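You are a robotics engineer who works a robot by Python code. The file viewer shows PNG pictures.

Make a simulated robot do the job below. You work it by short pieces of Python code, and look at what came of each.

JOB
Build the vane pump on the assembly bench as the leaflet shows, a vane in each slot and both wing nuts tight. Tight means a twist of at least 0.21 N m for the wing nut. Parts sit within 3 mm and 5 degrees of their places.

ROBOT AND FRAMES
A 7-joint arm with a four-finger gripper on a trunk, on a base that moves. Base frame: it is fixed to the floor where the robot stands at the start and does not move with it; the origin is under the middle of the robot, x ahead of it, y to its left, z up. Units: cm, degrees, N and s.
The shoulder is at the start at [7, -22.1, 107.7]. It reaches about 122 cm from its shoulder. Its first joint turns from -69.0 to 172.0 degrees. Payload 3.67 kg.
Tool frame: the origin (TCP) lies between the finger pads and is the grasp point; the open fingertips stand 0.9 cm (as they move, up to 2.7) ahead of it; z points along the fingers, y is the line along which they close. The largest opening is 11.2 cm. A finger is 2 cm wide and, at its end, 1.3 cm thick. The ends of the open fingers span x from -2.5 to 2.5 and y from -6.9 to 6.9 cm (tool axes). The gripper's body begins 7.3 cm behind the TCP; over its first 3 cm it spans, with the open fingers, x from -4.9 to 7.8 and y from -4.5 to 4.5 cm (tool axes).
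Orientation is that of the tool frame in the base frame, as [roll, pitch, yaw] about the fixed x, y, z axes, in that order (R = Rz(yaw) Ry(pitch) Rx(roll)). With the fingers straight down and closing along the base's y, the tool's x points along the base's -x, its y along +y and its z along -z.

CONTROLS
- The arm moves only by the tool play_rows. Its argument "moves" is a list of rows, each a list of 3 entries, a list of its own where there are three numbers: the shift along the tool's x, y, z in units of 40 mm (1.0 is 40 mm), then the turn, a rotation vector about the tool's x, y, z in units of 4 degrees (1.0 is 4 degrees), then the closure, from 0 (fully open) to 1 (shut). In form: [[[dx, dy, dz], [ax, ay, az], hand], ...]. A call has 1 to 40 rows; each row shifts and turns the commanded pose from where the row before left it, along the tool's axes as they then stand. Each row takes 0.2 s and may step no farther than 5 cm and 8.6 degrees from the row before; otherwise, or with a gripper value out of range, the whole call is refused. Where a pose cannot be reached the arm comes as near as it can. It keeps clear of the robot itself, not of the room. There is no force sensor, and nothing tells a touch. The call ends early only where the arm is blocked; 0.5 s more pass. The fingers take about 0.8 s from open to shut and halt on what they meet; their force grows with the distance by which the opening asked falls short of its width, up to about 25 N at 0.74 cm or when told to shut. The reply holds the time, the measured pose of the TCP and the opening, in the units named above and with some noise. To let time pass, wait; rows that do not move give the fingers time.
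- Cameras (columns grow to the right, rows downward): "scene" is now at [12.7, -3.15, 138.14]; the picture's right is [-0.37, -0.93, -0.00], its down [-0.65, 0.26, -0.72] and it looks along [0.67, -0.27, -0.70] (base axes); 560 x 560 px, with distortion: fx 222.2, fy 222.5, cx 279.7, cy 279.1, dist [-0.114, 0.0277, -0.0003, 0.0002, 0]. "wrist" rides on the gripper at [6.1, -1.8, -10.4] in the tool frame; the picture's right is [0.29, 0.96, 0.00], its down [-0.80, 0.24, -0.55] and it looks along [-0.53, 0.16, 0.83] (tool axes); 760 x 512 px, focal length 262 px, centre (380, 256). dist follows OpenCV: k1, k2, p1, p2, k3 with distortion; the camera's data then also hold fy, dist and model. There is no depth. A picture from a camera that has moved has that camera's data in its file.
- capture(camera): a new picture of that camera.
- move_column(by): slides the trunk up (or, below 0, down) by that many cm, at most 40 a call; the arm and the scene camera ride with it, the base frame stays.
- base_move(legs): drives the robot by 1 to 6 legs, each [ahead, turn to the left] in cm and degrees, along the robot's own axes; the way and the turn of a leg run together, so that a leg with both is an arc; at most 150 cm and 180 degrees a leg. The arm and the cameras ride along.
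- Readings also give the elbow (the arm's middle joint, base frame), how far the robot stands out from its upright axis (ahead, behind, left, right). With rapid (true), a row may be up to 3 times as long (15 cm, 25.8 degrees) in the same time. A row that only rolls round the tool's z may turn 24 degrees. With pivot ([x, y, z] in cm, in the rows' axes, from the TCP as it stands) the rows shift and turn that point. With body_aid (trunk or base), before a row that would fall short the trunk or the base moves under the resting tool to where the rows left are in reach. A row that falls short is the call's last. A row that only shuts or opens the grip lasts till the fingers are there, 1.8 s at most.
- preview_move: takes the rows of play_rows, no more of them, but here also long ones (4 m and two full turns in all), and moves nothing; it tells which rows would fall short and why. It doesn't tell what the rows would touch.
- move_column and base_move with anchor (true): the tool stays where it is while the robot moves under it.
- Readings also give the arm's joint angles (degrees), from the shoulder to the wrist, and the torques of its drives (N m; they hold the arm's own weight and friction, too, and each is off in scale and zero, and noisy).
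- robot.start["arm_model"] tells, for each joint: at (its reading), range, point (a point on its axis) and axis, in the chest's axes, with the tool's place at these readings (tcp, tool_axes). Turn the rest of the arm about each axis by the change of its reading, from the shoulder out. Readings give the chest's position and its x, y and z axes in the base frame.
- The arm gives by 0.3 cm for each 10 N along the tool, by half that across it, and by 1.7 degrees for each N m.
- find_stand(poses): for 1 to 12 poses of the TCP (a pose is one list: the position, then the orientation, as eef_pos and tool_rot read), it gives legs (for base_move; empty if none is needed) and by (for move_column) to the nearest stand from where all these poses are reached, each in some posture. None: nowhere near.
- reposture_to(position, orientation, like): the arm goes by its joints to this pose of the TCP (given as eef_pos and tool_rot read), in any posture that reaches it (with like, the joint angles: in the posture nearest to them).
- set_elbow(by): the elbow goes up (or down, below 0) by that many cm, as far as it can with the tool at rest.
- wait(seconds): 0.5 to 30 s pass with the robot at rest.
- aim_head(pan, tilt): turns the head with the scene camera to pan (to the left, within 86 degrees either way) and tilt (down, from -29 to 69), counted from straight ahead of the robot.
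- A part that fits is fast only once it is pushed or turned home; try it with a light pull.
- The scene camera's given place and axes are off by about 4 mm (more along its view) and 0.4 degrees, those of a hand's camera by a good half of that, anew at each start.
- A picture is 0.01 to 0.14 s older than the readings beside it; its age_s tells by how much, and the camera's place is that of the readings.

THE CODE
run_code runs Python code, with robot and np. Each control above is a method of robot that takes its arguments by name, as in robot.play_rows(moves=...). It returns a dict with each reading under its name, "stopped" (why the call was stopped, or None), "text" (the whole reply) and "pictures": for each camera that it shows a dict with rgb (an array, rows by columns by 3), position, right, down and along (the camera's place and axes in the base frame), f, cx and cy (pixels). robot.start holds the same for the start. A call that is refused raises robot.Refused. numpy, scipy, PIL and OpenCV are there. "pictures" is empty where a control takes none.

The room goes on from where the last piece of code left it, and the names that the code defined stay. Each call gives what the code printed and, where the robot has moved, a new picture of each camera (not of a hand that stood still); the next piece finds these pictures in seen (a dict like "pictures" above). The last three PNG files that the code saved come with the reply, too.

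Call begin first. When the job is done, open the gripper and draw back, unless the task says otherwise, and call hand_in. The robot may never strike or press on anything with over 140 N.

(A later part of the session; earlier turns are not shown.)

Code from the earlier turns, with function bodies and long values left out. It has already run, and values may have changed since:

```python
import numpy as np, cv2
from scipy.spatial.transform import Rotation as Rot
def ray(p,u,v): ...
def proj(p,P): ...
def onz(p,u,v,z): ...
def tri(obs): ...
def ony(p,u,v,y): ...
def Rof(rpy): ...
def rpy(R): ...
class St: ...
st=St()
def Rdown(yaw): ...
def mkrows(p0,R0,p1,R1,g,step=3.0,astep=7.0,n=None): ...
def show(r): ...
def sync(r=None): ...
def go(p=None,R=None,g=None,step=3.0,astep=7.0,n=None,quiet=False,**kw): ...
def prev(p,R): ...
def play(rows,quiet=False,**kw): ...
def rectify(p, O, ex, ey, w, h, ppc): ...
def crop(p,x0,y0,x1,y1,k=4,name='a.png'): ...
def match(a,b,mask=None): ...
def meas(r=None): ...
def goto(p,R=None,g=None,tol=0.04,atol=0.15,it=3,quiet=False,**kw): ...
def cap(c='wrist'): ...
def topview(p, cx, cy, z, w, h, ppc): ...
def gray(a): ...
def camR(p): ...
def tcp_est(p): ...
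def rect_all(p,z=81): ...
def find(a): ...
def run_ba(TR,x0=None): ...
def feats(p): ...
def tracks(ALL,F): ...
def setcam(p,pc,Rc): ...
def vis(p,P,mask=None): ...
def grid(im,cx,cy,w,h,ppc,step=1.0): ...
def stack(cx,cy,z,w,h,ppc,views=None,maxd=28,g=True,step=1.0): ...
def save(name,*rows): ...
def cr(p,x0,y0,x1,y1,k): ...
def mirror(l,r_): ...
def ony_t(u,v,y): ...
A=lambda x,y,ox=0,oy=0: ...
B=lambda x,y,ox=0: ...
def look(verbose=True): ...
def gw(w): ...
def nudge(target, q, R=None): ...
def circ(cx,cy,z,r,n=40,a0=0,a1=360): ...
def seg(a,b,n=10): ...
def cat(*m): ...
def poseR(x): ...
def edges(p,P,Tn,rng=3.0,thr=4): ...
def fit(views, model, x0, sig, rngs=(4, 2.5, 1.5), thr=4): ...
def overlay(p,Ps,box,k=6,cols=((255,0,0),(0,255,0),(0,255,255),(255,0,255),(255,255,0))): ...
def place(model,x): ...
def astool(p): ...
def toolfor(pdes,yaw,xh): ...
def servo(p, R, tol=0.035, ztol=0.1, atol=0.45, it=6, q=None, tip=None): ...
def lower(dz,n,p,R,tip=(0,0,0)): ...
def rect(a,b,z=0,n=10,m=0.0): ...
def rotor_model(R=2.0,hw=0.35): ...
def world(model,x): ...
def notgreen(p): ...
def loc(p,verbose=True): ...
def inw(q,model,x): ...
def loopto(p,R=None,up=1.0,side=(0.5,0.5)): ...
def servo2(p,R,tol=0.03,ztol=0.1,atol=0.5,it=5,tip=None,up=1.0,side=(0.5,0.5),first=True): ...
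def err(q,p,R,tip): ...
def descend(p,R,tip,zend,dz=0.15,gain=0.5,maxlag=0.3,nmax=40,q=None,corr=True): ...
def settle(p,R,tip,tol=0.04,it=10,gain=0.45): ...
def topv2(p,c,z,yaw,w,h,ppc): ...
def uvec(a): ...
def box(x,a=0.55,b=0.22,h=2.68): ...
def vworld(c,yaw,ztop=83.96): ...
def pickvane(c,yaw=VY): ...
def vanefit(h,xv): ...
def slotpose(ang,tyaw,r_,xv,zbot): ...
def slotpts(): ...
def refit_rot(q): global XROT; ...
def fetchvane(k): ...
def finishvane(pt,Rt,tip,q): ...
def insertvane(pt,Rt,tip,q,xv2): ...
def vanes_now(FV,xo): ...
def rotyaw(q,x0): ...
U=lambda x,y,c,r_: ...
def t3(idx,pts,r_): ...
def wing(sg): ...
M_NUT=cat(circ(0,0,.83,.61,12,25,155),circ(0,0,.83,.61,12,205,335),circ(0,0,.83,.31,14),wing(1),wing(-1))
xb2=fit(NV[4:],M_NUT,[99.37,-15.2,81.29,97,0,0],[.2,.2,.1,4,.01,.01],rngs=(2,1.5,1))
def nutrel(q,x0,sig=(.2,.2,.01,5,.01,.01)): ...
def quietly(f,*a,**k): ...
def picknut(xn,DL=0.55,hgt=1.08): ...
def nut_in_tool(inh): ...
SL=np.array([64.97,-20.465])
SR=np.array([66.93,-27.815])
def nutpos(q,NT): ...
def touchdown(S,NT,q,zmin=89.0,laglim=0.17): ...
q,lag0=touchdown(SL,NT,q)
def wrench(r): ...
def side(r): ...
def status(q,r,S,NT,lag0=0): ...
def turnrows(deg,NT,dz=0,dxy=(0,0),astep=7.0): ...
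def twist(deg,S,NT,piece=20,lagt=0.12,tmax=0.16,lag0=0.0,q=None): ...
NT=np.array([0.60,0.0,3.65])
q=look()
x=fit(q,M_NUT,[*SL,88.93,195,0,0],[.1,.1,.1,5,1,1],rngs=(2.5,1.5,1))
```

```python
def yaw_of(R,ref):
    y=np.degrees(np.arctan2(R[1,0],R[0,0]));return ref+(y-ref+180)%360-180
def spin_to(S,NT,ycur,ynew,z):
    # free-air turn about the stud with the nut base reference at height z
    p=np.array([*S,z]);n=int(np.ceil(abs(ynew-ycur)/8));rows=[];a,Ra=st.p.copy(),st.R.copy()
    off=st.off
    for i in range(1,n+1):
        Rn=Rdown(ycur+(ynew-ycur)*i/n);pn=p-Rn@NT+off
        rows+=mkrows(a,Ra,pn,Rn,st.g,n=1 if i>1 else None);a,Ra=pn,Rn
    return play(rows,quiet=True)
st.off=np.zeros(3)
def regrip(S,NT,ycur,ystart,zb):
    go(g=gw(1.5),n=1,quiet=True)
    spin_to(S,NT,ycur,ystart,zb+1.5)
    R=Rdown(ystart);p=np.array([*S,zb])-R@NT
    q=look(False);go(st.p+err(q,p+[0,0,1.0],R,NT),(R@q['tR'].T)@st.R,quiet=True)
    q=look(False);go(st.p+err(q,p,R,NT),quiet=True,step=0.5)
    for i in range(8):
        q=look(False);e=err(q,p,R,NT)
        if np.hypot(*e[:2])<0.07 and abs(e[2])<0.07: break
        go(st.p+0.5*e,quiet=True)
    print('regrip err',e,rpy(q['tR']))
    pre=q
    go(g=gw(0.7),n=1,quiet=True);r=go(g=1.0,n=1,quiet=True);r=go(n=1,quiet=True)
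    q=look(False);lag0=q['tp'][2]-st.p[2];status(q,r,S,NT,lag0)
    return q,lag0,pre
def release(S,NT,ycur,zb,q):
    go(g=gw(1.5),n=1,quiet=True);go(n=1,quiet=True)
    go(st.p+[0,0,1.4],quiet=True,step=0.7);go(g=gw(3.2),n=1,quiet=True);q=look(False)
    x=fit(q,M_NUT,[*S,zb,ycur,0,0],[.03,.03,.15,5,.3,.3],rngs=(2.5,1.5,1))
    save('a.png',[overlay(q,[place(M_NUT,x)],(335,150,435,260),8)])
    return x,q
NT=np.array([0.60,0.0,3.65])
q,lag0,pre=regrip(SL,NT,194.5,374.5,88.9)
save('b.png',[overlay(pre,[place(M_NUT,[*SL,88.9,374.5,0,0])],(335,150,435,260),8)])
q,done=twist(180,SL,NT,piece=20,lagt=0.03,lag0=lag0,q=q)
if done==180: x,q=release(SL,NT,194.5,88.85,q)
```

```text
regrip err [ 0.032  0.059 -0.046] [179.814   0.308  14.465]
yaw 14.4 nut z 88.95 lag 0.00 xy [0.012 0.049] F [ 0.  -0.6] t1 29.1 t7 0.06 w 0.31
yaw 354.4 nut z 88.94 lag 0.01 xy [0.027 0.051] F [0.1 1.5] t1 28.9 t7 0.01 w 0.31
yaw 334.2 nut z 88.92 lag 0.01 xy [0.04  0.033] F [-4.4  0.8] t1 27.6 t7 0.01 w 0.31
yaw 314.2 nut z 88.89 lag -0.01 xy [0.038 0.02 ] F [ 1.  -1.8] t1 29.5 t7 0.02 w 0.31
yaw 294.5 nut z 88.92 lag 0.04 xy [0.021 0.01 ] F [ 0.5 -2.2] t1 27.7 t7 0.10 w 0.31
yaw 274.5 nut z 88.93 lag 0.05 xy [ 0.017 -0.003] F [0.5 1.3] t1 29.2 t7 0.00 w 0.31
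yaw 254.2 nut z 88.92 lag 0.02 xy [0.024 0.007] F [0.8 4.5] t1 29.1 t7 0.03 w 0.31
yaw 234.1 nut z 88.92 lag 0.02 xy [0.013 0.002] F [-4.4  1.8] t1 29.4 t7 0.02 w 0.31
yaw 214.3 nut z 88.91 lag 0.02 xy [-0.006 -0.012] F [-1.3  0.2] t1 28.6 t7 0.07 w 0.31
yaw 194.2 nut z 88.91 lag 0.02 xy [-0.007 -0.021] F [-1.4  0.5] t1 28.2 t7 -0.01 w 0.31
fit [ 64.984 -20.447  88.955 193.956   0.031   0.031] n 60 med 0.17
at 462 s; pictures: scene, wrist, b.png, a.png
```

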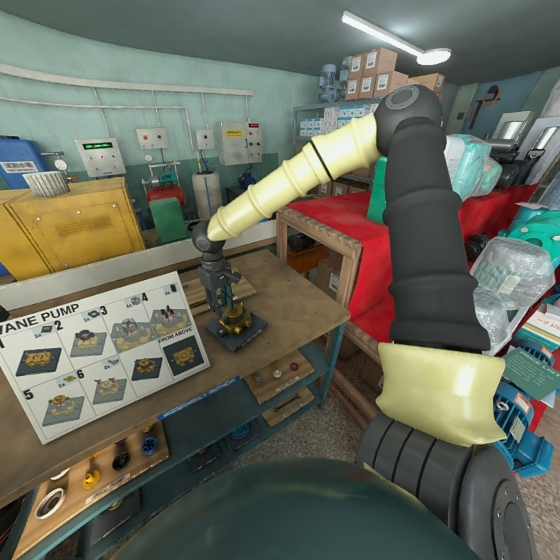

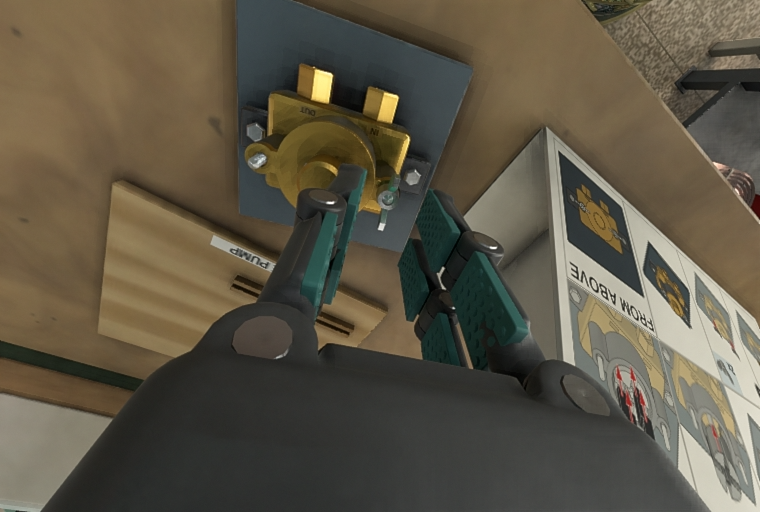

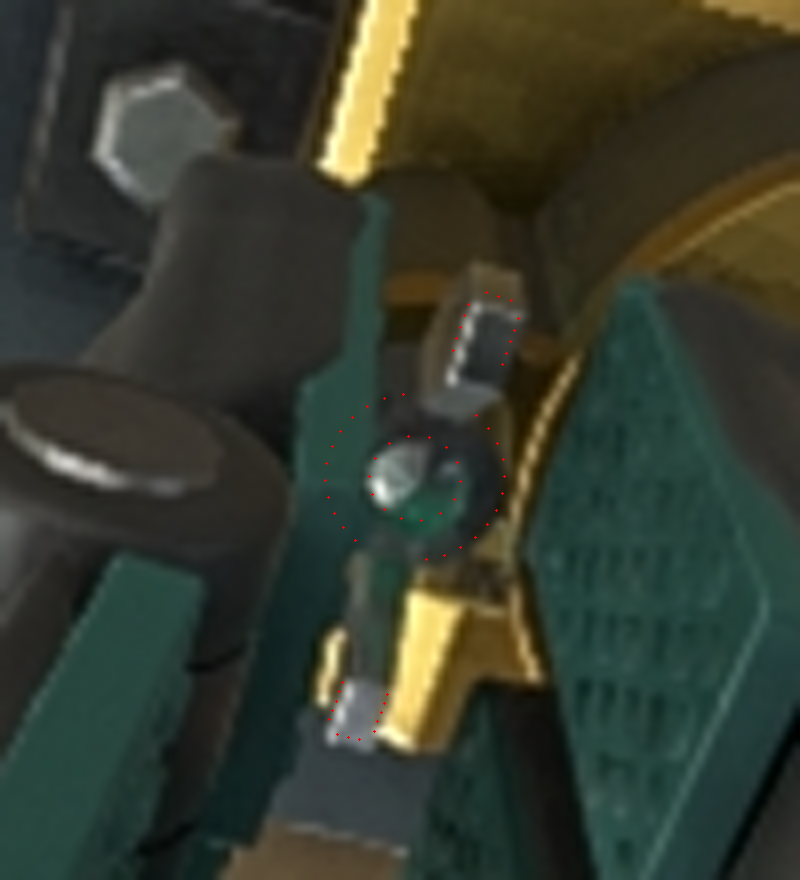

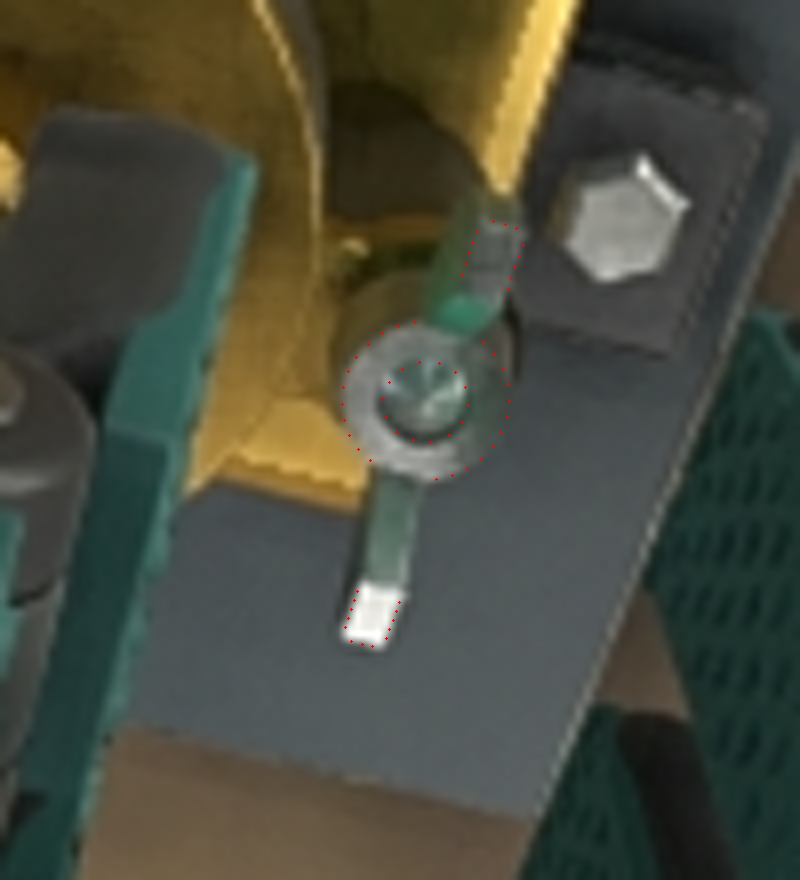

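```python
def twist(deg,S,NT,piece=10,lagt=0.03,tmax=0.13,lag0=0.0,q=None,every=6):
    done=0;q=look(False) if q is None else q;T7=[];hit=False
    while done<deg-1e-6:
        d=min(piece,deg-done);F=side(st.last);lag=q['tp'][2]-st.p[2]-lag0
        dxy=-0.005*np.where(np.abs(F)>1.5,F,0)
        r=play(turnrows(d,NT,dz=0.5*(lag-lagt),dxy=dxy),quiet=True);done+=d
        q=look(False);T7.append(r['joint torques'][6])
        hit=abs(r['joint torques'][6]-0.04)>tmax or r['width']>0.45
        if len(T7)%every==0 or hit: status(q,r,S,NT,lag0)
        if hit: print('TORQUE');break
    print('t7',T7)
    return q,done,hit
zb=88.92;ycur=194.3
for k in range(3):
    q,lag0,pre=regrip(SL,NT,ycur,ycur+180,zb)
    q,done,hit=twist(180,SL,NT,lag0=lag0,q=q)
    ycur=ycur+180-done
    if hit: break
    zb-=0.05
    x,q=release(SL,NT,ycur,zb,q)
```

```text
regrip err [-0.041  0.073 -0.025] [179.854   0.112  14.128]
yaw 14.0 nut z 88.94 lag 0.00 xy [0.052 0.034] F [-1.2  2.2] t1 29.6 t7 0.05 w 0.31
yaw 314.2 nut z 88.93 lag 0.02 xy [0.071 0.001] F [-0.3  1.9] t1 29.0 t7 0.05 w 0.31
yaw 254.5 nut z 88.94 lag 0.02 xy [-0.002 -0.052] F [-6.2 -1.8] t1 28.1 t7 0.02 w 0.31
yaw 194.6 nut z 88.95 lag 0.04 xy [-0.043 -0.035] F [-3.8  1.4] t1 29.4 t7 0.02 w 0.31
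t7 [-0.01, 0.0, 0.07, 0.01, 0.11, 0.05, 0.04, 0.04, 0.08, 0.12, 0.09, 0.02, 0.11, 0.06, -0.04, 0.03, 0.0, 0.02]
fit [ 64.987 -20.464  88.918 194.265   0.111   0.031] n 63 med 0.19
regrip err [-0.059 -0.028 -0.025] [-179.924   -0.05    14.38 ]
yaw 14.4 nut z 88.87 lag 0.00 xy [-0.027  0.027] F [-0.4  1.1] t1 29.1 t7 0.05 w 0.31
yaw 314.4 nut z 88.85 lag 0.03 xy [0.012 0.045] F [ 1.3 -3.2] t1 31.0 t7 -0.02 w 0.31
yaw 254.6 nut z 88.86 lag 0.03 xy [0.019 0.046] F [-4.   0.1] t1 29.6 t7 -0.06 w 0.31
yaw 194.5 nut z 88.84 lag 0.02 xy [0.028 0.003] F [0.2 0.1] t1 29.1 t7 0.09 w 0.31
t7 [0.03, -0.01, 0.05, 0.07, 0.09, -0.02, 0.06, -0.02, -0.03, 0.0, 0.03, -0.06, 0.07, 0.06, 0.03, -0.04, 0.09, 0.09]
fit [ 64.979 -20.457  88.848 194.466   0.072   0.06 ] n 63 med 0.19
regrip err [ 0.008 -0.01   0.004] [179.984   0.065  13.945]
yaw 13.9 nut z 88.82 lag 0.00 xy [-0.013  0.032] F [-0.9  2.7] t1 29.1 t7 0.04 w 0.33
yaw 314.2 nut z 88.82 lag 0.03 xy [0.005 0.038] F [-1.9 -1.5] t1 28.6 t7 -0.02 w 0.33
yaw 254.1 nut z 88.84 lag 0.05 xy [0.006 0.027] F [1.1 0.2] t1 29.7 t7 0.07 w 0.33
yaw 194.5 nut z 88.79 lag 0.01 xy [ 0.03  -0.023] F [ 1.7 -1.4] t1 29.4 t7 0.04 w 0.33
t7 [0.04, -0.01, 0.05, 0.01, 0.03, -0.02, 0.04, 0.04, 0.0, 0.05, 0.04, 0.07, 0.05, 0.08, 0.03, 0.01, 0.06, 0.04]
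fit [ 64.994 -20.457  88.804 193.824   0.091   0.003] n 63 med 0.17
at 544 s; pictures: scene, wrist, a.png
```

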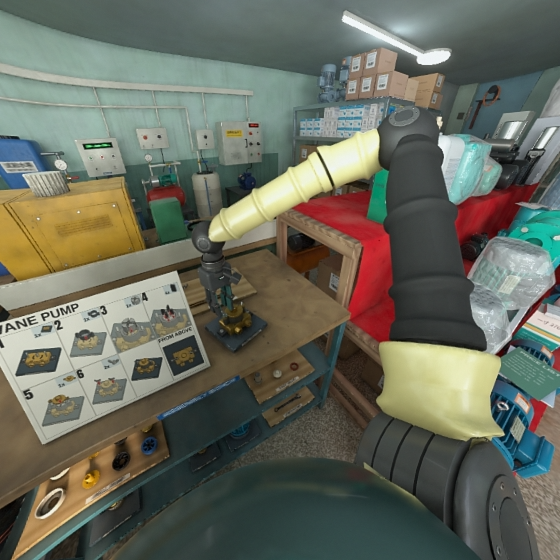

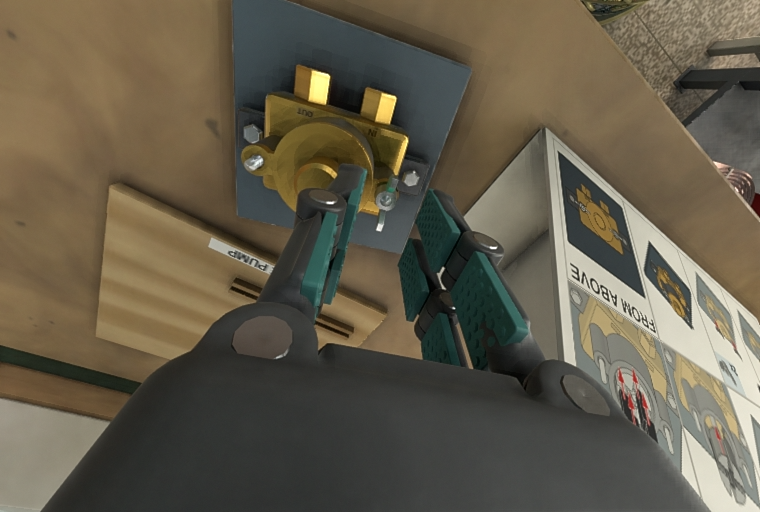

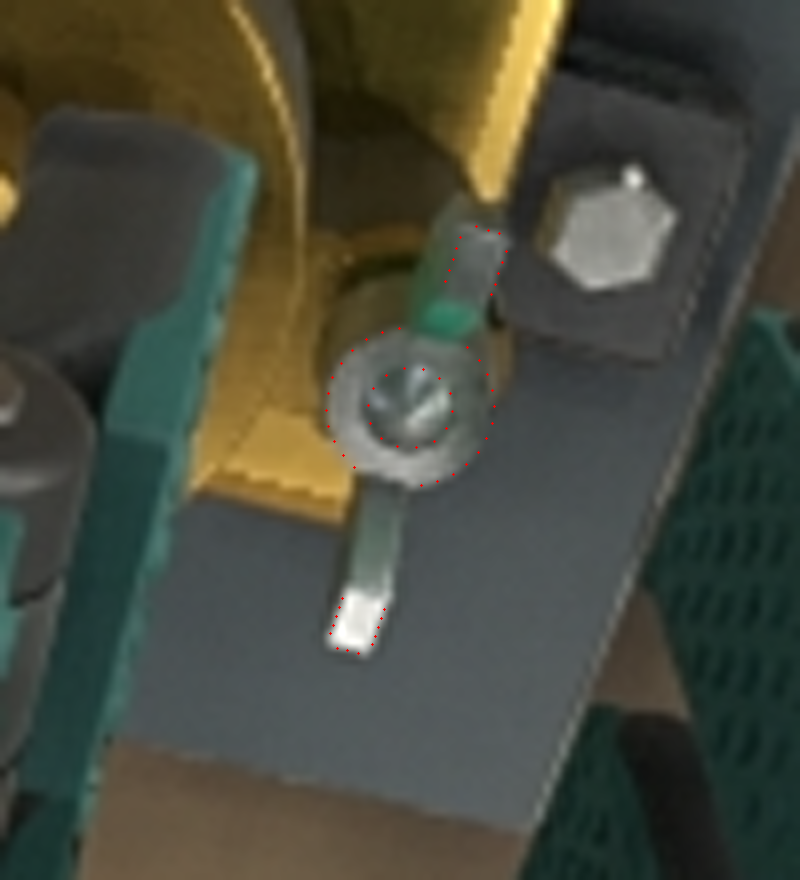

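```python
zb=88.79;ycur=194.0
for k in range(4):
    q,lag0,pre=regrip(SL,NT,ycur,ycur+180,zb)
    q,done,hit=twist(180,SL,NT,lag0=lag0,q=q,piece=6,every=10)
    ycur=ycur+180-done
    if hit: break
    zb=max(88.68,zb-0.05)
    x,q=release(SL,NT,ycur,zb,q)
print(ycur,zb)
```

```text
regrip err [ 0.02  -0.054 -0.042] [-179.893   -0.117   13.691]
yaw 13.6 nut z 88.74 lag 0.00 xy [-0.014  0.038] F [-1.7  3.8] t1 29.5 t7 0.05 w 0.34
yaw 313.8 nut z 88.70 lag 0.01 xy [0.012 0.021] F [-1.5  1.9] t1 28.9 t7 0.03 w 0.34
yaw 253.7 nut z 88.72 lag 0.03 xy [0.018 0.039] F [2.3 4.6] t1 27.7 t7 -0.04 w 0.34
yaw 193.8 nut z 88.72 lag 0.05 xy [ 0.02  -0.022] F [-4.4  1.7] t1 28.1 t7 0.01 w 0.34
t7 [0.01, -0.05, -0.04, -0.05, 0.05, 0.06, -0.02, 0.02, 0.02, 0.03, -0.02, -0.02, 0.1, 0.09, 0.05, 0.03, 0.09, 0.03, 0.1, -0.04, 0.0, 0.02, 0.01, 0.05, 0.01, 0.03, 0.06, 0.09, 0.02, 0.01]
fit [ 64.995 -20.463  88.77  193.566   0.094   0.014] n 64 med 0.2
regrip err [ 0.023 -0.033 -0.057] [-179.976   -0.009   14.149]
yaw 14.0 nut z 88.73 lag 0.00 xy [-0.019  0.029] F [0.8 2.8] t1 31.2 t7 0.05 w 0.32
yaw 314.3 nut z 88.70 lag 0.00 xy [0.01  0.034] F [ 3.1 -0.1] t1 32.3 t7 0.01 w 0.32
yaw 254.2 nut z 88.74 lag 0.03 xy [0.03  0.033] F [2.  1.1] t1 33.5 t7 -0.01 w 0.32
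yaw 194.1 nut z 88.75 lag 0.03 xy [ 0.028 -0.015] F [ 3.1 -1.7] t1 34.1 t7 0.07 w 0.32
t7 [0.08, 0.02, 0.08, -0.03, 0.04, 0.03, 0.03, 0.11, 0.02, 0.01, 0.12, 0.03, -0.01, 0.03, 0.03, 0.03, 0.05, 0.1, 0.05, -0.01, 0.06, -0.03, 0.05, 0.0, -0.01, 0.05, 0.04, -0.02, -0.01, 0.07]
fit [ 64.98  -20.452  88.716 193.936   0.003   0.052] n 59 med 0.27
regrip err [-0.037 -0.036  0.031] [-179.896    0.083   13.81 ]
yaw 13.8 nut z 88.63 lag 0.00 xy [-0.053  0.037] F [ 0.6 -0.7] t1 30.2 t7 0.02 w 0.35
yaw 314.1 nut z 88.58 lag 0.02 xy [0.003 0.067] F [ 0.3 -2.5] t1 29.0 t7 0.01 w 0.35
yaw 254.0 nut z 88.62 lag 0.04 xy [0.035 0.076] F [3.8 1. ] t1 29.6 t7 0.05 w 0.35
yaw 206.0 nut z 88.61 lag 0.02 xy [0.052 0.003] F [-1.1  0.2] t1 27.8 t7 0.18 w 0.35
TORQUE
t7 [0.01, 0.03, 0.01, 0.0, 0.03, 0.01, -0.05, 0.09, 0.06, 0.01, 0.02, 0.04, 0.06, -0.08, 0.07, 0.04, 0.06, -0.01, 0.1, 0.05, 0.1, 0.14, 0.16, 0.07, 0.09, 0.13, 0.07, 0.18]
206.0 88.69000000000001
at 629 s; pictures: scene, wrist, a.png
```

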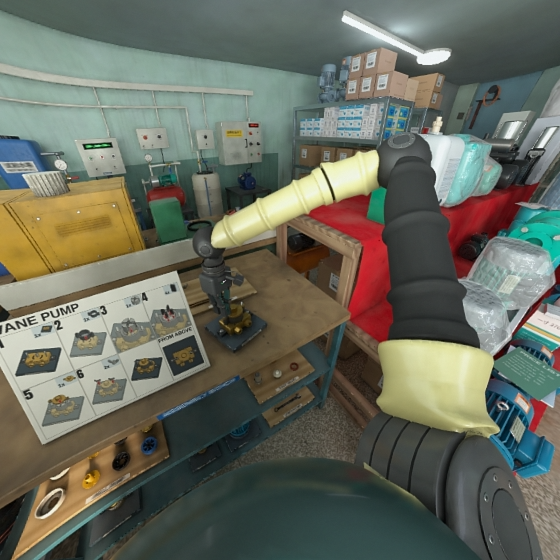

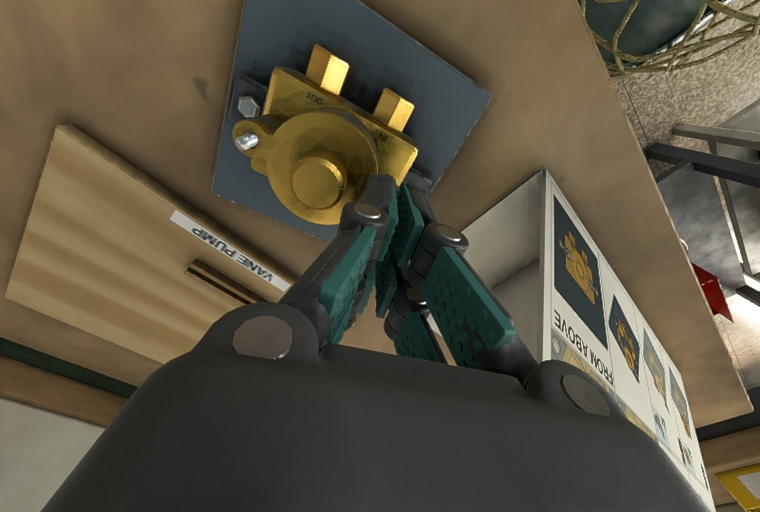

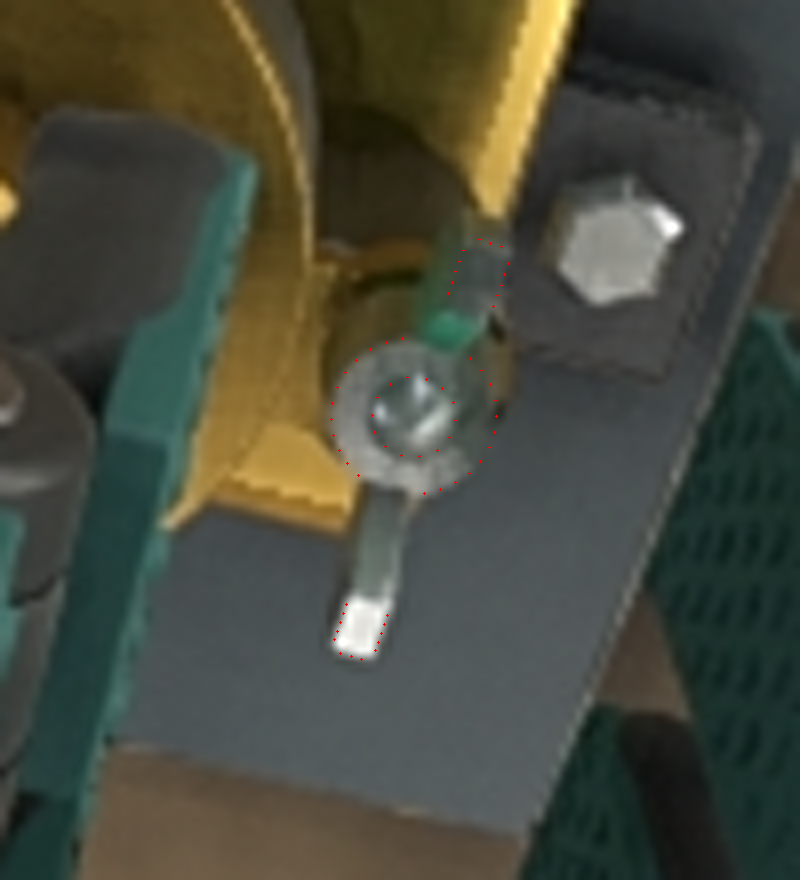

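```python
q,done,hit=twist(12,SL,NT,lag0=lag0,q=q,piece=4,every=1,tmax=0.3)
ycur-=done
x,q=release(SL,NT,ycur,88.68,q);YL=x[3]
go(st.p+[0,0,3],quiet=True)
go([80,-26,96],Rdown(150),g=gw(2.4),quiet=True)
R=Rdown(xb2[3]);p=np.array([*xb2[:2],81.29])-R@np.array([0.55,0,3.63])
go(p+[0,0,6],R,quiet=True);go(p+[0,0,1.3])
inh,pre,q1,q2,h=picknut(xb2,DL=0.55)
save('b.png',[overlay(astool(z),[nut_in_tool(inh)],(360,160,425,250),7) for z in (pre,q1,h)])
```

```text
yaw 202.2 nut z 88.62 lag 0.03 xy [ 0.057 -0.019] F [-1.3 -0. ] t1 28.0 t7 0.17 w 0.35
yaw 198.3 nut z 88.63 lag 0.04 xy [0.035 0.007] F [-0.8 -0.5] t1 28.5 t7 0.14 w 0.35
yaw 194.4 nut z 88.62 lag 0.02 xy [ 0.043 -0.019] F [-1.9 -1.9] t1 28.2 t7 0.19 w 0.35
t7 [0.17, 0.14, 0.19]
fit [ 64.972 -20.447  88.686 194.298   0.113   0.001] n 59 med 0.15
t 638.5 pos [99.82, -15.97, 86.34] rot [-179.7, 0.4, 98.0] w 2.38 q [110.9, 10.5, 34.1, 52.1, -38.7, -68.8, 102.4] stop None
 e [-0.321  0.276 -1.421] da -0.3
 e [-0.117  0.064 -0.107] da -0.6
 e [-0.077  0.024  0.035] da -0.2
 e [-0.01  -0.01  -0.017] da -0.5
nut base in tool [ 0.542 -0.021  3.647]
t 641.5 pos [99.44, -15.69, 84.85] rot [-179.7, 0.4, 98.0] w 0.34 q [110.6, 10.4, 33.6, 53.2, -38.6, -67.4, 102.9] stop None
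t 643.6 pos [99.34, -15.8, 89.9] rot [-179.7, 0.4, 98.0] w 0.34 q [113.4, 10.7, 34.5, 52.9, -38.4, -70.8, 102.7] stop None
at 644 s; pictures: scene, wrist, a.png, b.png
```

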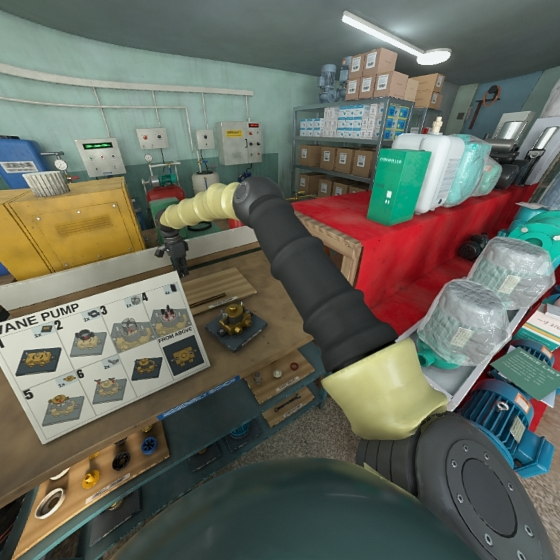

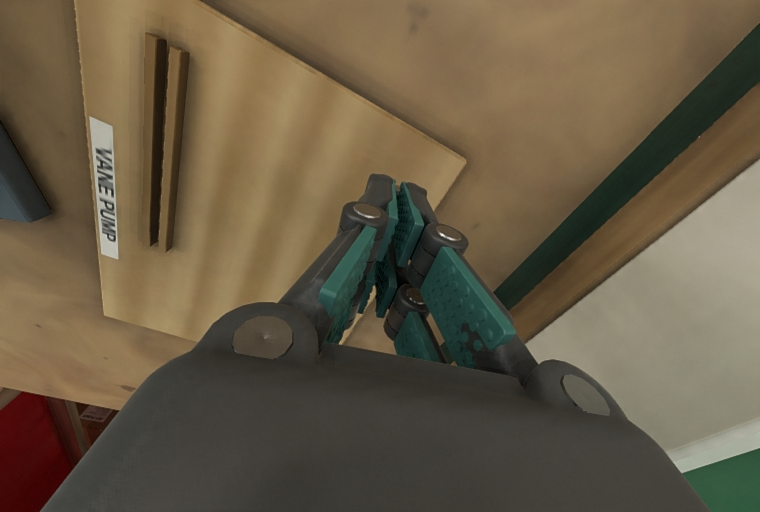

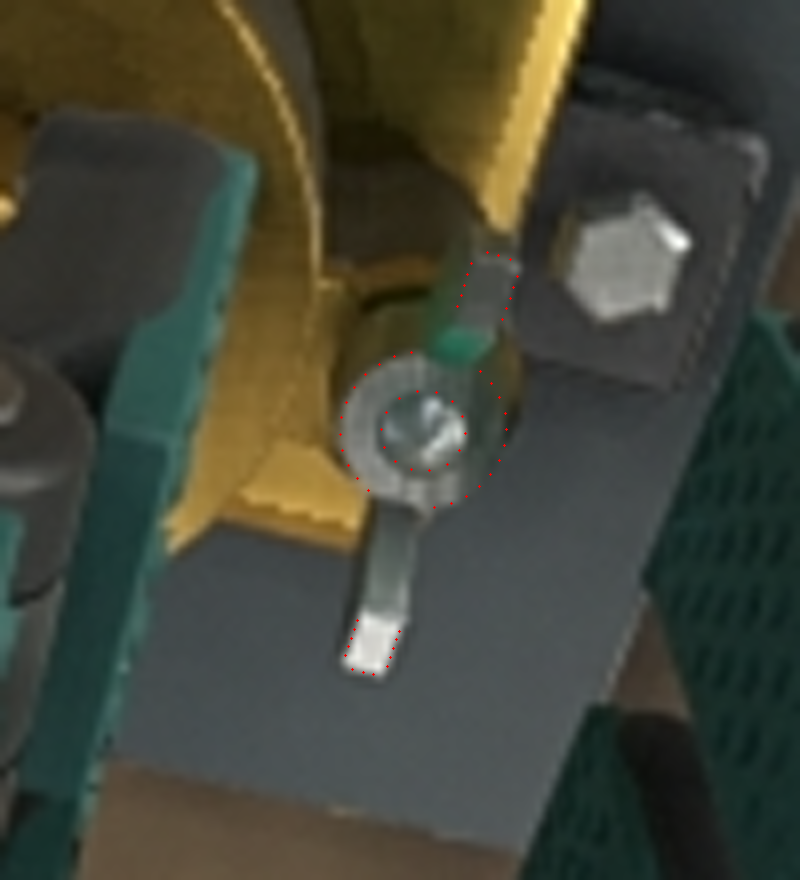

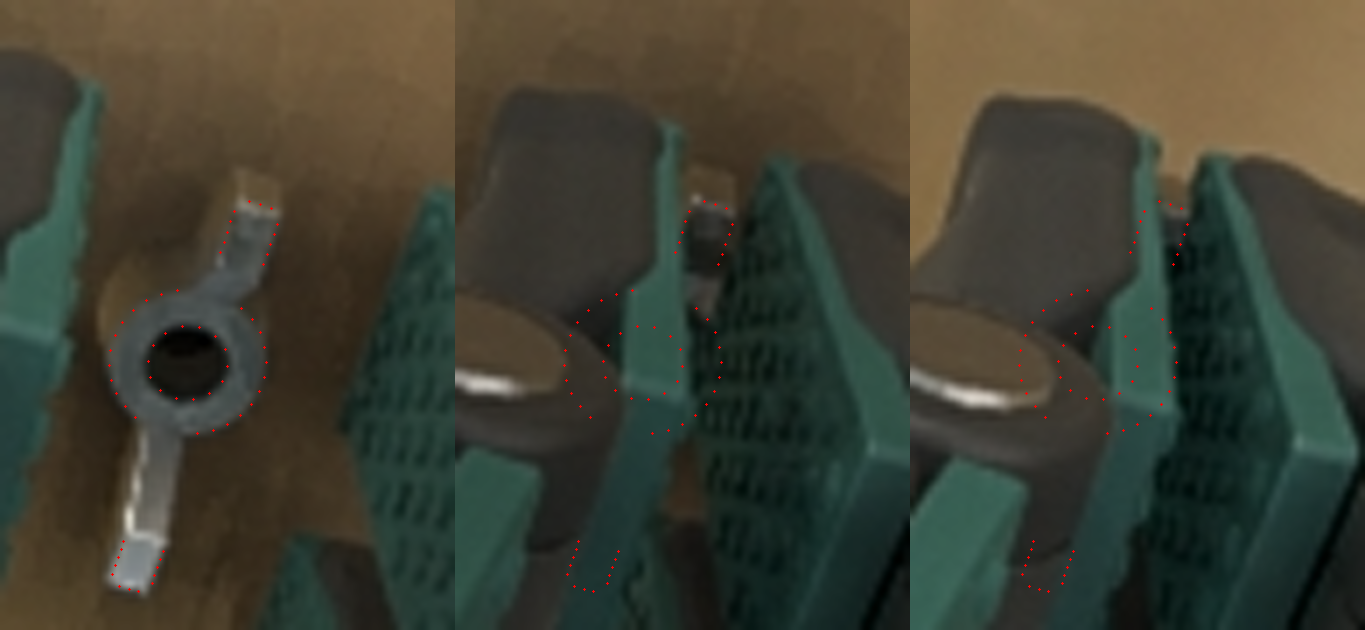

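```python
NT2=np.array([0.56,0.0,3.65])
go([st.p[0],st.p[1],96],quiet=True)
go([76,-28,96.5],Rdown(170),quiet=True)
Rt=Rdown(218);pt=np.array([*SR,90.1])-Rt@NT2
go(pt+[0,0,1.5],Rt);q=look()
go(st.p+err(q,pt,Rt,NT2),(Rt@q['tR'].T)@st.R,quiet=True,step=1)
q=settle(pt,Rt,NT2);print(rpy(q['tR']))
print(robot.preview_move(moves=turnrows(180,NT2))['text'])
lags=[q['tp'][2]-st.p[2]]
for i in range(20):
    n=nutpos(q,NT2);F=side(st.last)
    e=(SR-n[:2])*0.5 if n[2]>89.6 else -0.005*np.where(np.abs(F)>1.5,F,0)
    r=go(st.p+[e[0],e[1],-0.1],quiet=True);q=look(False);n=nutpos(q,NT2)
    if n[2]>89.75: lags.append(q['tp'][2]-st.p[2])
    lag0=np.mean(lags);status(q,r,SR,NT2,lag0)
    if (q['tp'][2]-st.p[2]-lag0>0.25) or n[2]<88.85: break
save('a.png',[overlay(astool(z),[nut_in_tool(inh)],(360,160,425,250),8) for z in (h,q)])
```

```text
t 649.0 pos [67.83, -27.81, 95.58] rot [-179.8, -0.4, -141.7] w 0.34 q [136.9, 47.3, 40.7, 112.2, -65.3, -70.3, 8.8] stop None
loc n 56 88 in (46, 70) corr [ 0.057 -0.001 -0.025 -0.008 -0.035  0.015] tcp [ 67.817 -27.834  95.556] [-179.774   -0.381 -141.693]
 e [ 0.034 -0.062  0.063]
 e [ 0.01  -0.023  0.119]
[ 179.995    0.164 -141.684]
every row is in reach
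yaw 218.3 nut z 89.95 lag 0.04 xy [-0.025  0.021] F [-0.2  0.3] t1 28.3 t7 0.01 w 0.34
yaw 218.3 nut z 89.77 lag -0.03 xy [-0.036 -0.059] F [-0.8  0.2] t1 28.9 t7 0.00 w 0.34
yaw 218.3 nut z 89.73 lag 0.03 xy [0.014 0.067] F [-0.5 -0.4] t1 28.8 t7 0.04 w 0.34
yaw 218.3 nut z 89.59 lag -0.01 xy [ 0.008 -0.033] F [0.1 0. ] t1 28.6 t7 0.07 w 0.34
yaw 218.3 nut z 89.55 lag 0.05 xy [ 0.064 -0.028] F [-1.1 -0.1] t1 28.8 t7 0.04 w 0.34
yaw 218.3 nut z 89.41 lag 0.01 xy [0.03  0.002] F [-0.8 -0.7] t1 28.4 t7 0.05 w 0.34
yaw 218.3 nut z 89.25 lag -0.05 xy [-0.051 -0.023] F [ 0.1 -0.1] t1 28.8 t7 0.08 w 0.34
yaw 218.3 nut z 89.12 lag -0.08 xy [ 0.028 -0.016] F [-0.  -0.1] t1 28.6 t7 0.06 w 0.34
yaw 218.3 nut z 89.05 lag -0.05 xy [-0.001 -0.027] F [-0.6 -1.3] t1 29.4 t7 -0.01 w 0.34
yaw 218.3 nut z 89.05 lag 0.04 xy [-0.    -0.029] F [ 0.9 -1.7] t1 27.9 t7 0.00 w 0.34
yaw 218.3 nut z 89.05 lag 0.15 xy [-0.003 -0.03 ] F [ 1.  -2.1] t1 26.7 t7 0.06 w 0.34
yaw 218.3 nut z 89.05 lag 0.24 xy [ 0.004 -0.035] F [ 1.  -1.5] t1 25.7 t7 0.07 w 0.34
yaw 218.3 nut z 89.04 lag 0.34 xy [ 0.002 -0.031] F [ 1.2 -0.7] t1 24.6 t7 0.08 w 0.34
at 656 s; pictures: scene, wrist, a.png
```

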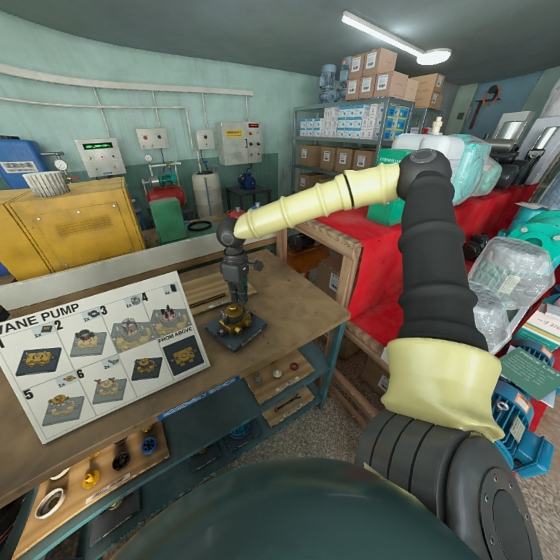

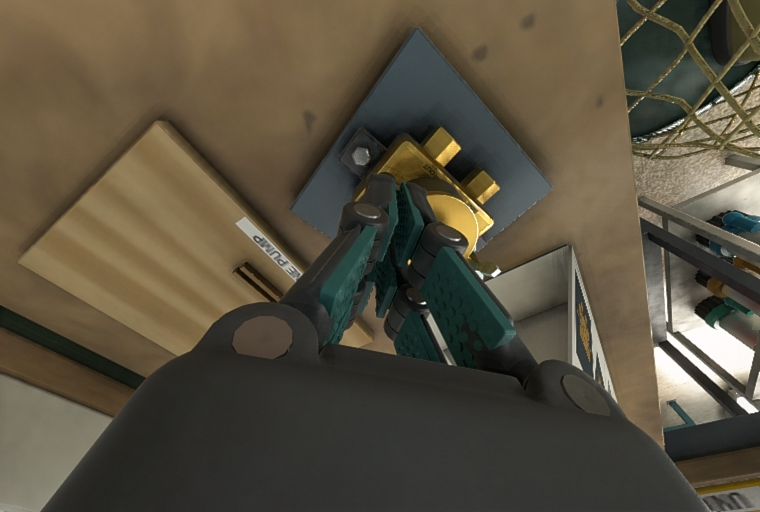

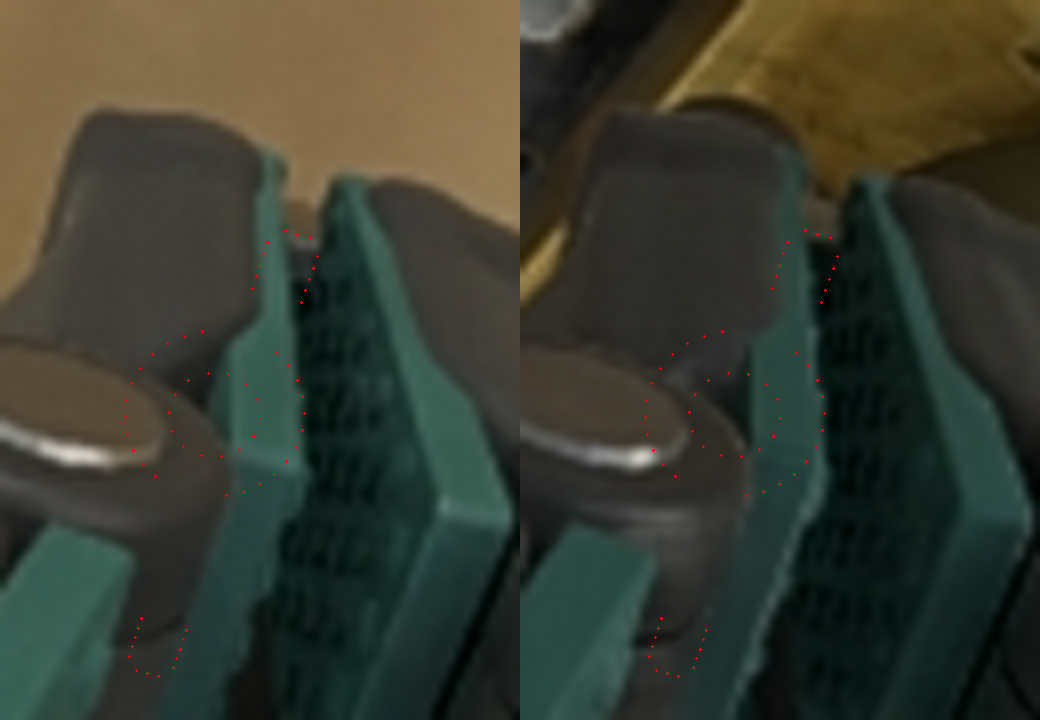

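```python
go(st.p+[0,0,0.15],quiet=True)
q,done,hit=twist(180,SR,NT2,piece=15,lagt=0.15,lag0=lag0,every=3)
print(st.last['joint angles'])
ycur=218.3-done
print('pull')
for i in range(3):
    r=go(st.p+[0,0,0.11],quiet=True);q=look(False);status(q,r,SR,NT2,lag0)
go(st.p+[0,0,q['tp'][2]-st.p[2]-lag0],quiet=True)
x,q=release(SR,NT2,ycur,89.0,q)
```

```text
yaw 173.1 nut z 89.01 lag 0.15 xy [-0.015 -0.018] F [-1.3  1. ] t1 26.2 t7 0.00 w 0.34
yaw 127.9 nut z 89.02 lag 0.15 xy [-0.043 -0.015] F [ 2.4 -1.4] t1 26.7 t7 0.09 w 0.34
yaw 82.9 nut z 88.98 lag 0.12 xy [-0.031  0.015] F [-1.9 -5.8] t1 26.4 t7 0.01 w 0.34
yaw 37.9 nut z 88.99 lag 0.16 xy [-0.016  0.027] F [ 2.7 -1.7] t1 26.5 t7 0.08 w 0.34
t7 [0.03, 0.04, 0.0, 0.07, 0.07, 0.09, 0.05, 0.08, 0.01, 0.0, 0.1, 0.08]
[150.8, 17.6, 6.2, 114.7, -30.0, -40.5, 162.5]
pull
yaw 37.9 nut z 88.97 lag 0.02 xy [-0.017  0.033] F [0.3 1.9] t1 27.6 t7 0.04 w 0.34
yaw 37.9 nut z 89.00 lag -0.06 xy [-0.021  0.01 ] F [0.9 0. ] t1 29.0 t7 0.09 w 0.34
yaw 38.0 nut z 89.00 lag -0.17 xy [-0.028  0.023] F [ 1.  -0.8] t1 30.6 t7 0.04 w 0.34
fit [ 66.924 -27.811  89.024  37.864  -0.046   0.033] n 63 med 0.27
at 672 s; pictures: scene, wrist, a.png
```

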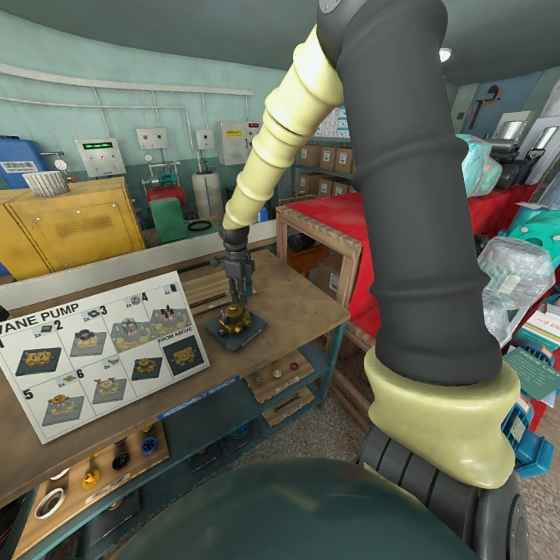

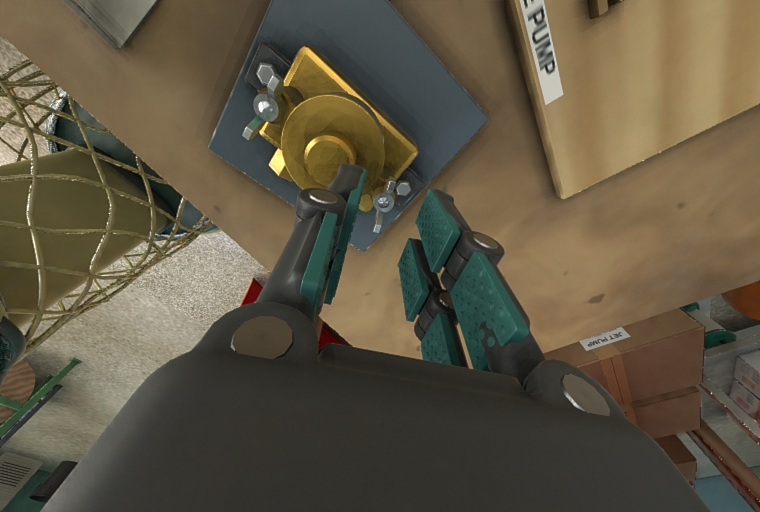

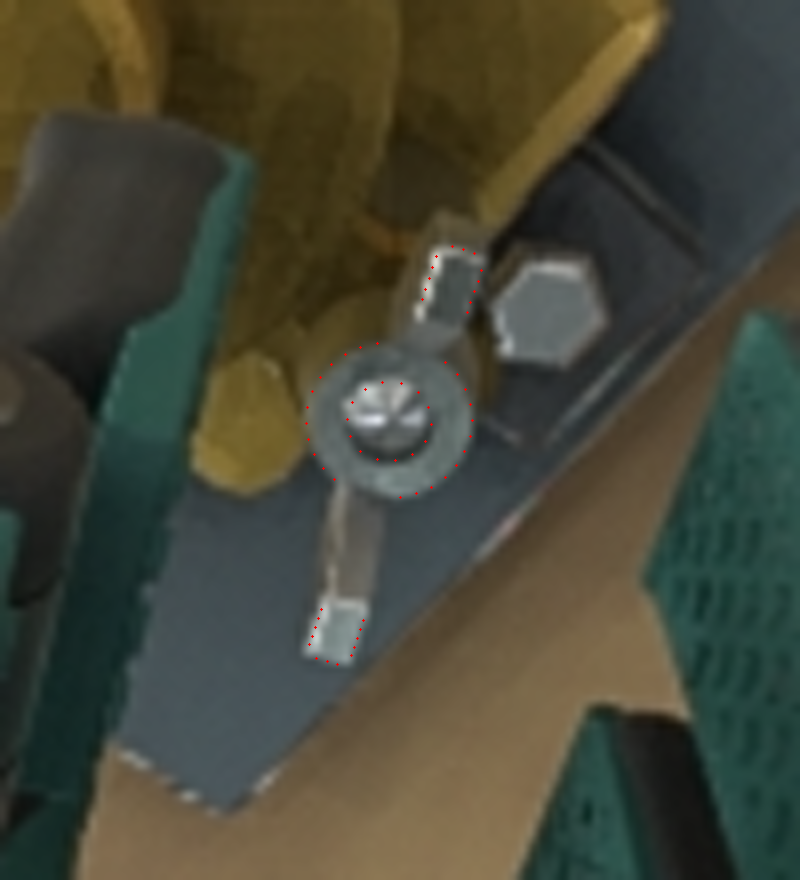

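```python
zb=89.0;ycur=37.9
for k in range(5):
    q,lag0,pre=regrip(SR,NT,ycur,ycur+180,zb)
    q,done,hit=twist(180,SR,NT,lag0=lag0,q=q,piece=15,every=6)
    ycur=ycur+180-done
    if hit: break
    zb-=0.05
    x,q=release(SR,NT,ycur,zb,q)
print(ycur,zb)
```

```text
regrip err [-0.004 -0.065  0.034] [-179.984   -0.009 -142.255]
yaw 217.7 nut z 88.96 lag 0.00 xy [ 0.005 -0.04 ] F [0.6 1.4] t1 29.6 t7 0.02 w 0.35
yaw 127.9 nut z 88.95 lag 0.02 xy [-0.041 -0.018] F [3.2 2.4] t1 29.5 t7 0.04 w 0.35
yaw 37.5 nut z 88.93 lag 0.03 xy [-0.002  0.011] F [-0.2  1.9] t1 28.9 t7 0.04 w 0.35
t7 [0.05, 0.02, 0.03, 0.03, -0.02, 0.04, 0.06, 0.06, 0.05, -0.05, 0.0, 0.04]
fit [ 66.91  -27.81   88.983  37.528  -0.056   0.004] n 63 med 0.29
regrip err [-0.017  0.041 -0.008] [ 179.993    0.073 -142.248]
yaw 217.8 nut z 88.92 lag 0.00 xy [ 0.032 -0.001] F [ 2.1 -0.5] t1 29.2 t7 0.02 w 0.34
yaw 127.7 nut z 88.89 lag 0.02 xy [-0.017 -0.064] F [ 1.7 -1.6] t1 28.6 t7 0.11 w 0.34
yaw 37.8 nut z 88.85 lag 0.02 xy [-0.061 -0.01 ] F [-3.3 -0. ] t1 27.6 t7 0.03 w 0.34
t7 [0.03, 0.04, 0.02, 0.04, 0.04, 0.11, 0.04, 0.01, 0.07, 0.05, -0.03, 0.03]
fit [ 66.911 -27.815  88.926  37.892  -0.06    0.005] n 61 med 0.34
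regrip err [-0.029 -0.02   0.016] [ 179.56    -0.131 -142.37 ]
yaw 217.6 nut z 88.89 lag 0.00 xy [ 0.023 -0.009] F [-0.7 -1.1] t1 29.4 t7 0.04 w 0.33
yaw 127.6 nut z 88.89 lag 0.05 xy [-0.032 -0.032] F [3.1 2.1] t1 31.0 t7 0.02 w 0.33
yaw 37.7 nut z 88.87 lag 0.03 xy [-0.027 -0.013] F [-0.1  1. ] t1 31.7 t7 0.04 w 0.33
t7 [0.05, 0.01, 0.06, 0.04, 0.04, 0.02, 0.01, 0.02, 0.08, 0.08, -0.01, 0.04]
fit [ 66.899 -27.802  88.856  37.834  -0.099  -0.041] n 62 med 0.31
regrip err [ 0.001  0.051 -0.026] [-179.964   -0.065 -141.635]
yaw 217.8 nut z 88.90 lag 0.00 xy [ 0.012 -0.009] F [-0.2 -0.9] t1 28.5 t7 0.03 w 0.35
yaw 128.0 nut z 88.85 lag 0.02 xy [-0.018 -0.04 ] F [ 3.9 -2.7] t1 28.8 t7 0.03 w 0.35
yaw 38.0 nut z 88.84 lag 0.04 xy [-0.037 -0.002] F [ 0.7 -3.8] t1 29.6 t7 0.11 w 0.35
t7 [0.0, 0.06, -0.01, 0.0, 0.02, 0.03, -0.01, 0.05, 0.05, 0.04, 0.06, 0.11]
fit [ 66.912 -27.803  88.794  37.733  -0.052  -0.012] n 62 med 0.29
regrip err [-0.003 -0.047  0.018] [-179.907   -0.049 -142.236]
yaw 217.8 nut z 88.85 lag 0.00 xy [ 0.002 -0.028] F [-1.6  0.5] t1 28.3 t7 0.10 w 0.3
yaw 127.8 nut z 88.81 lag 0.03 xy [-0.025 -0.037] F [ 0.8 -0.6] t1 26.4 t7 -0.02 w 0.3
yaw 37.6 nut z 88.78 lag 0.01 xy [-0.02   0.004] F [2.7 1. ] t1 29.2 t7 0.10 w 0.3
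t7 [0.02, 0.02, -0.02, -0.04, 0.06, -0.02, 0.05, -0.04, 0.02, -0.07, 0.08, 0.1]
fit [ 66.928 -27.826  88.78   37.518  -0.006   0.003] n 59 med 0.33
37.900000000000006 88.75000000000001
at 790 s; pictures: scene, wrist, a.png
```

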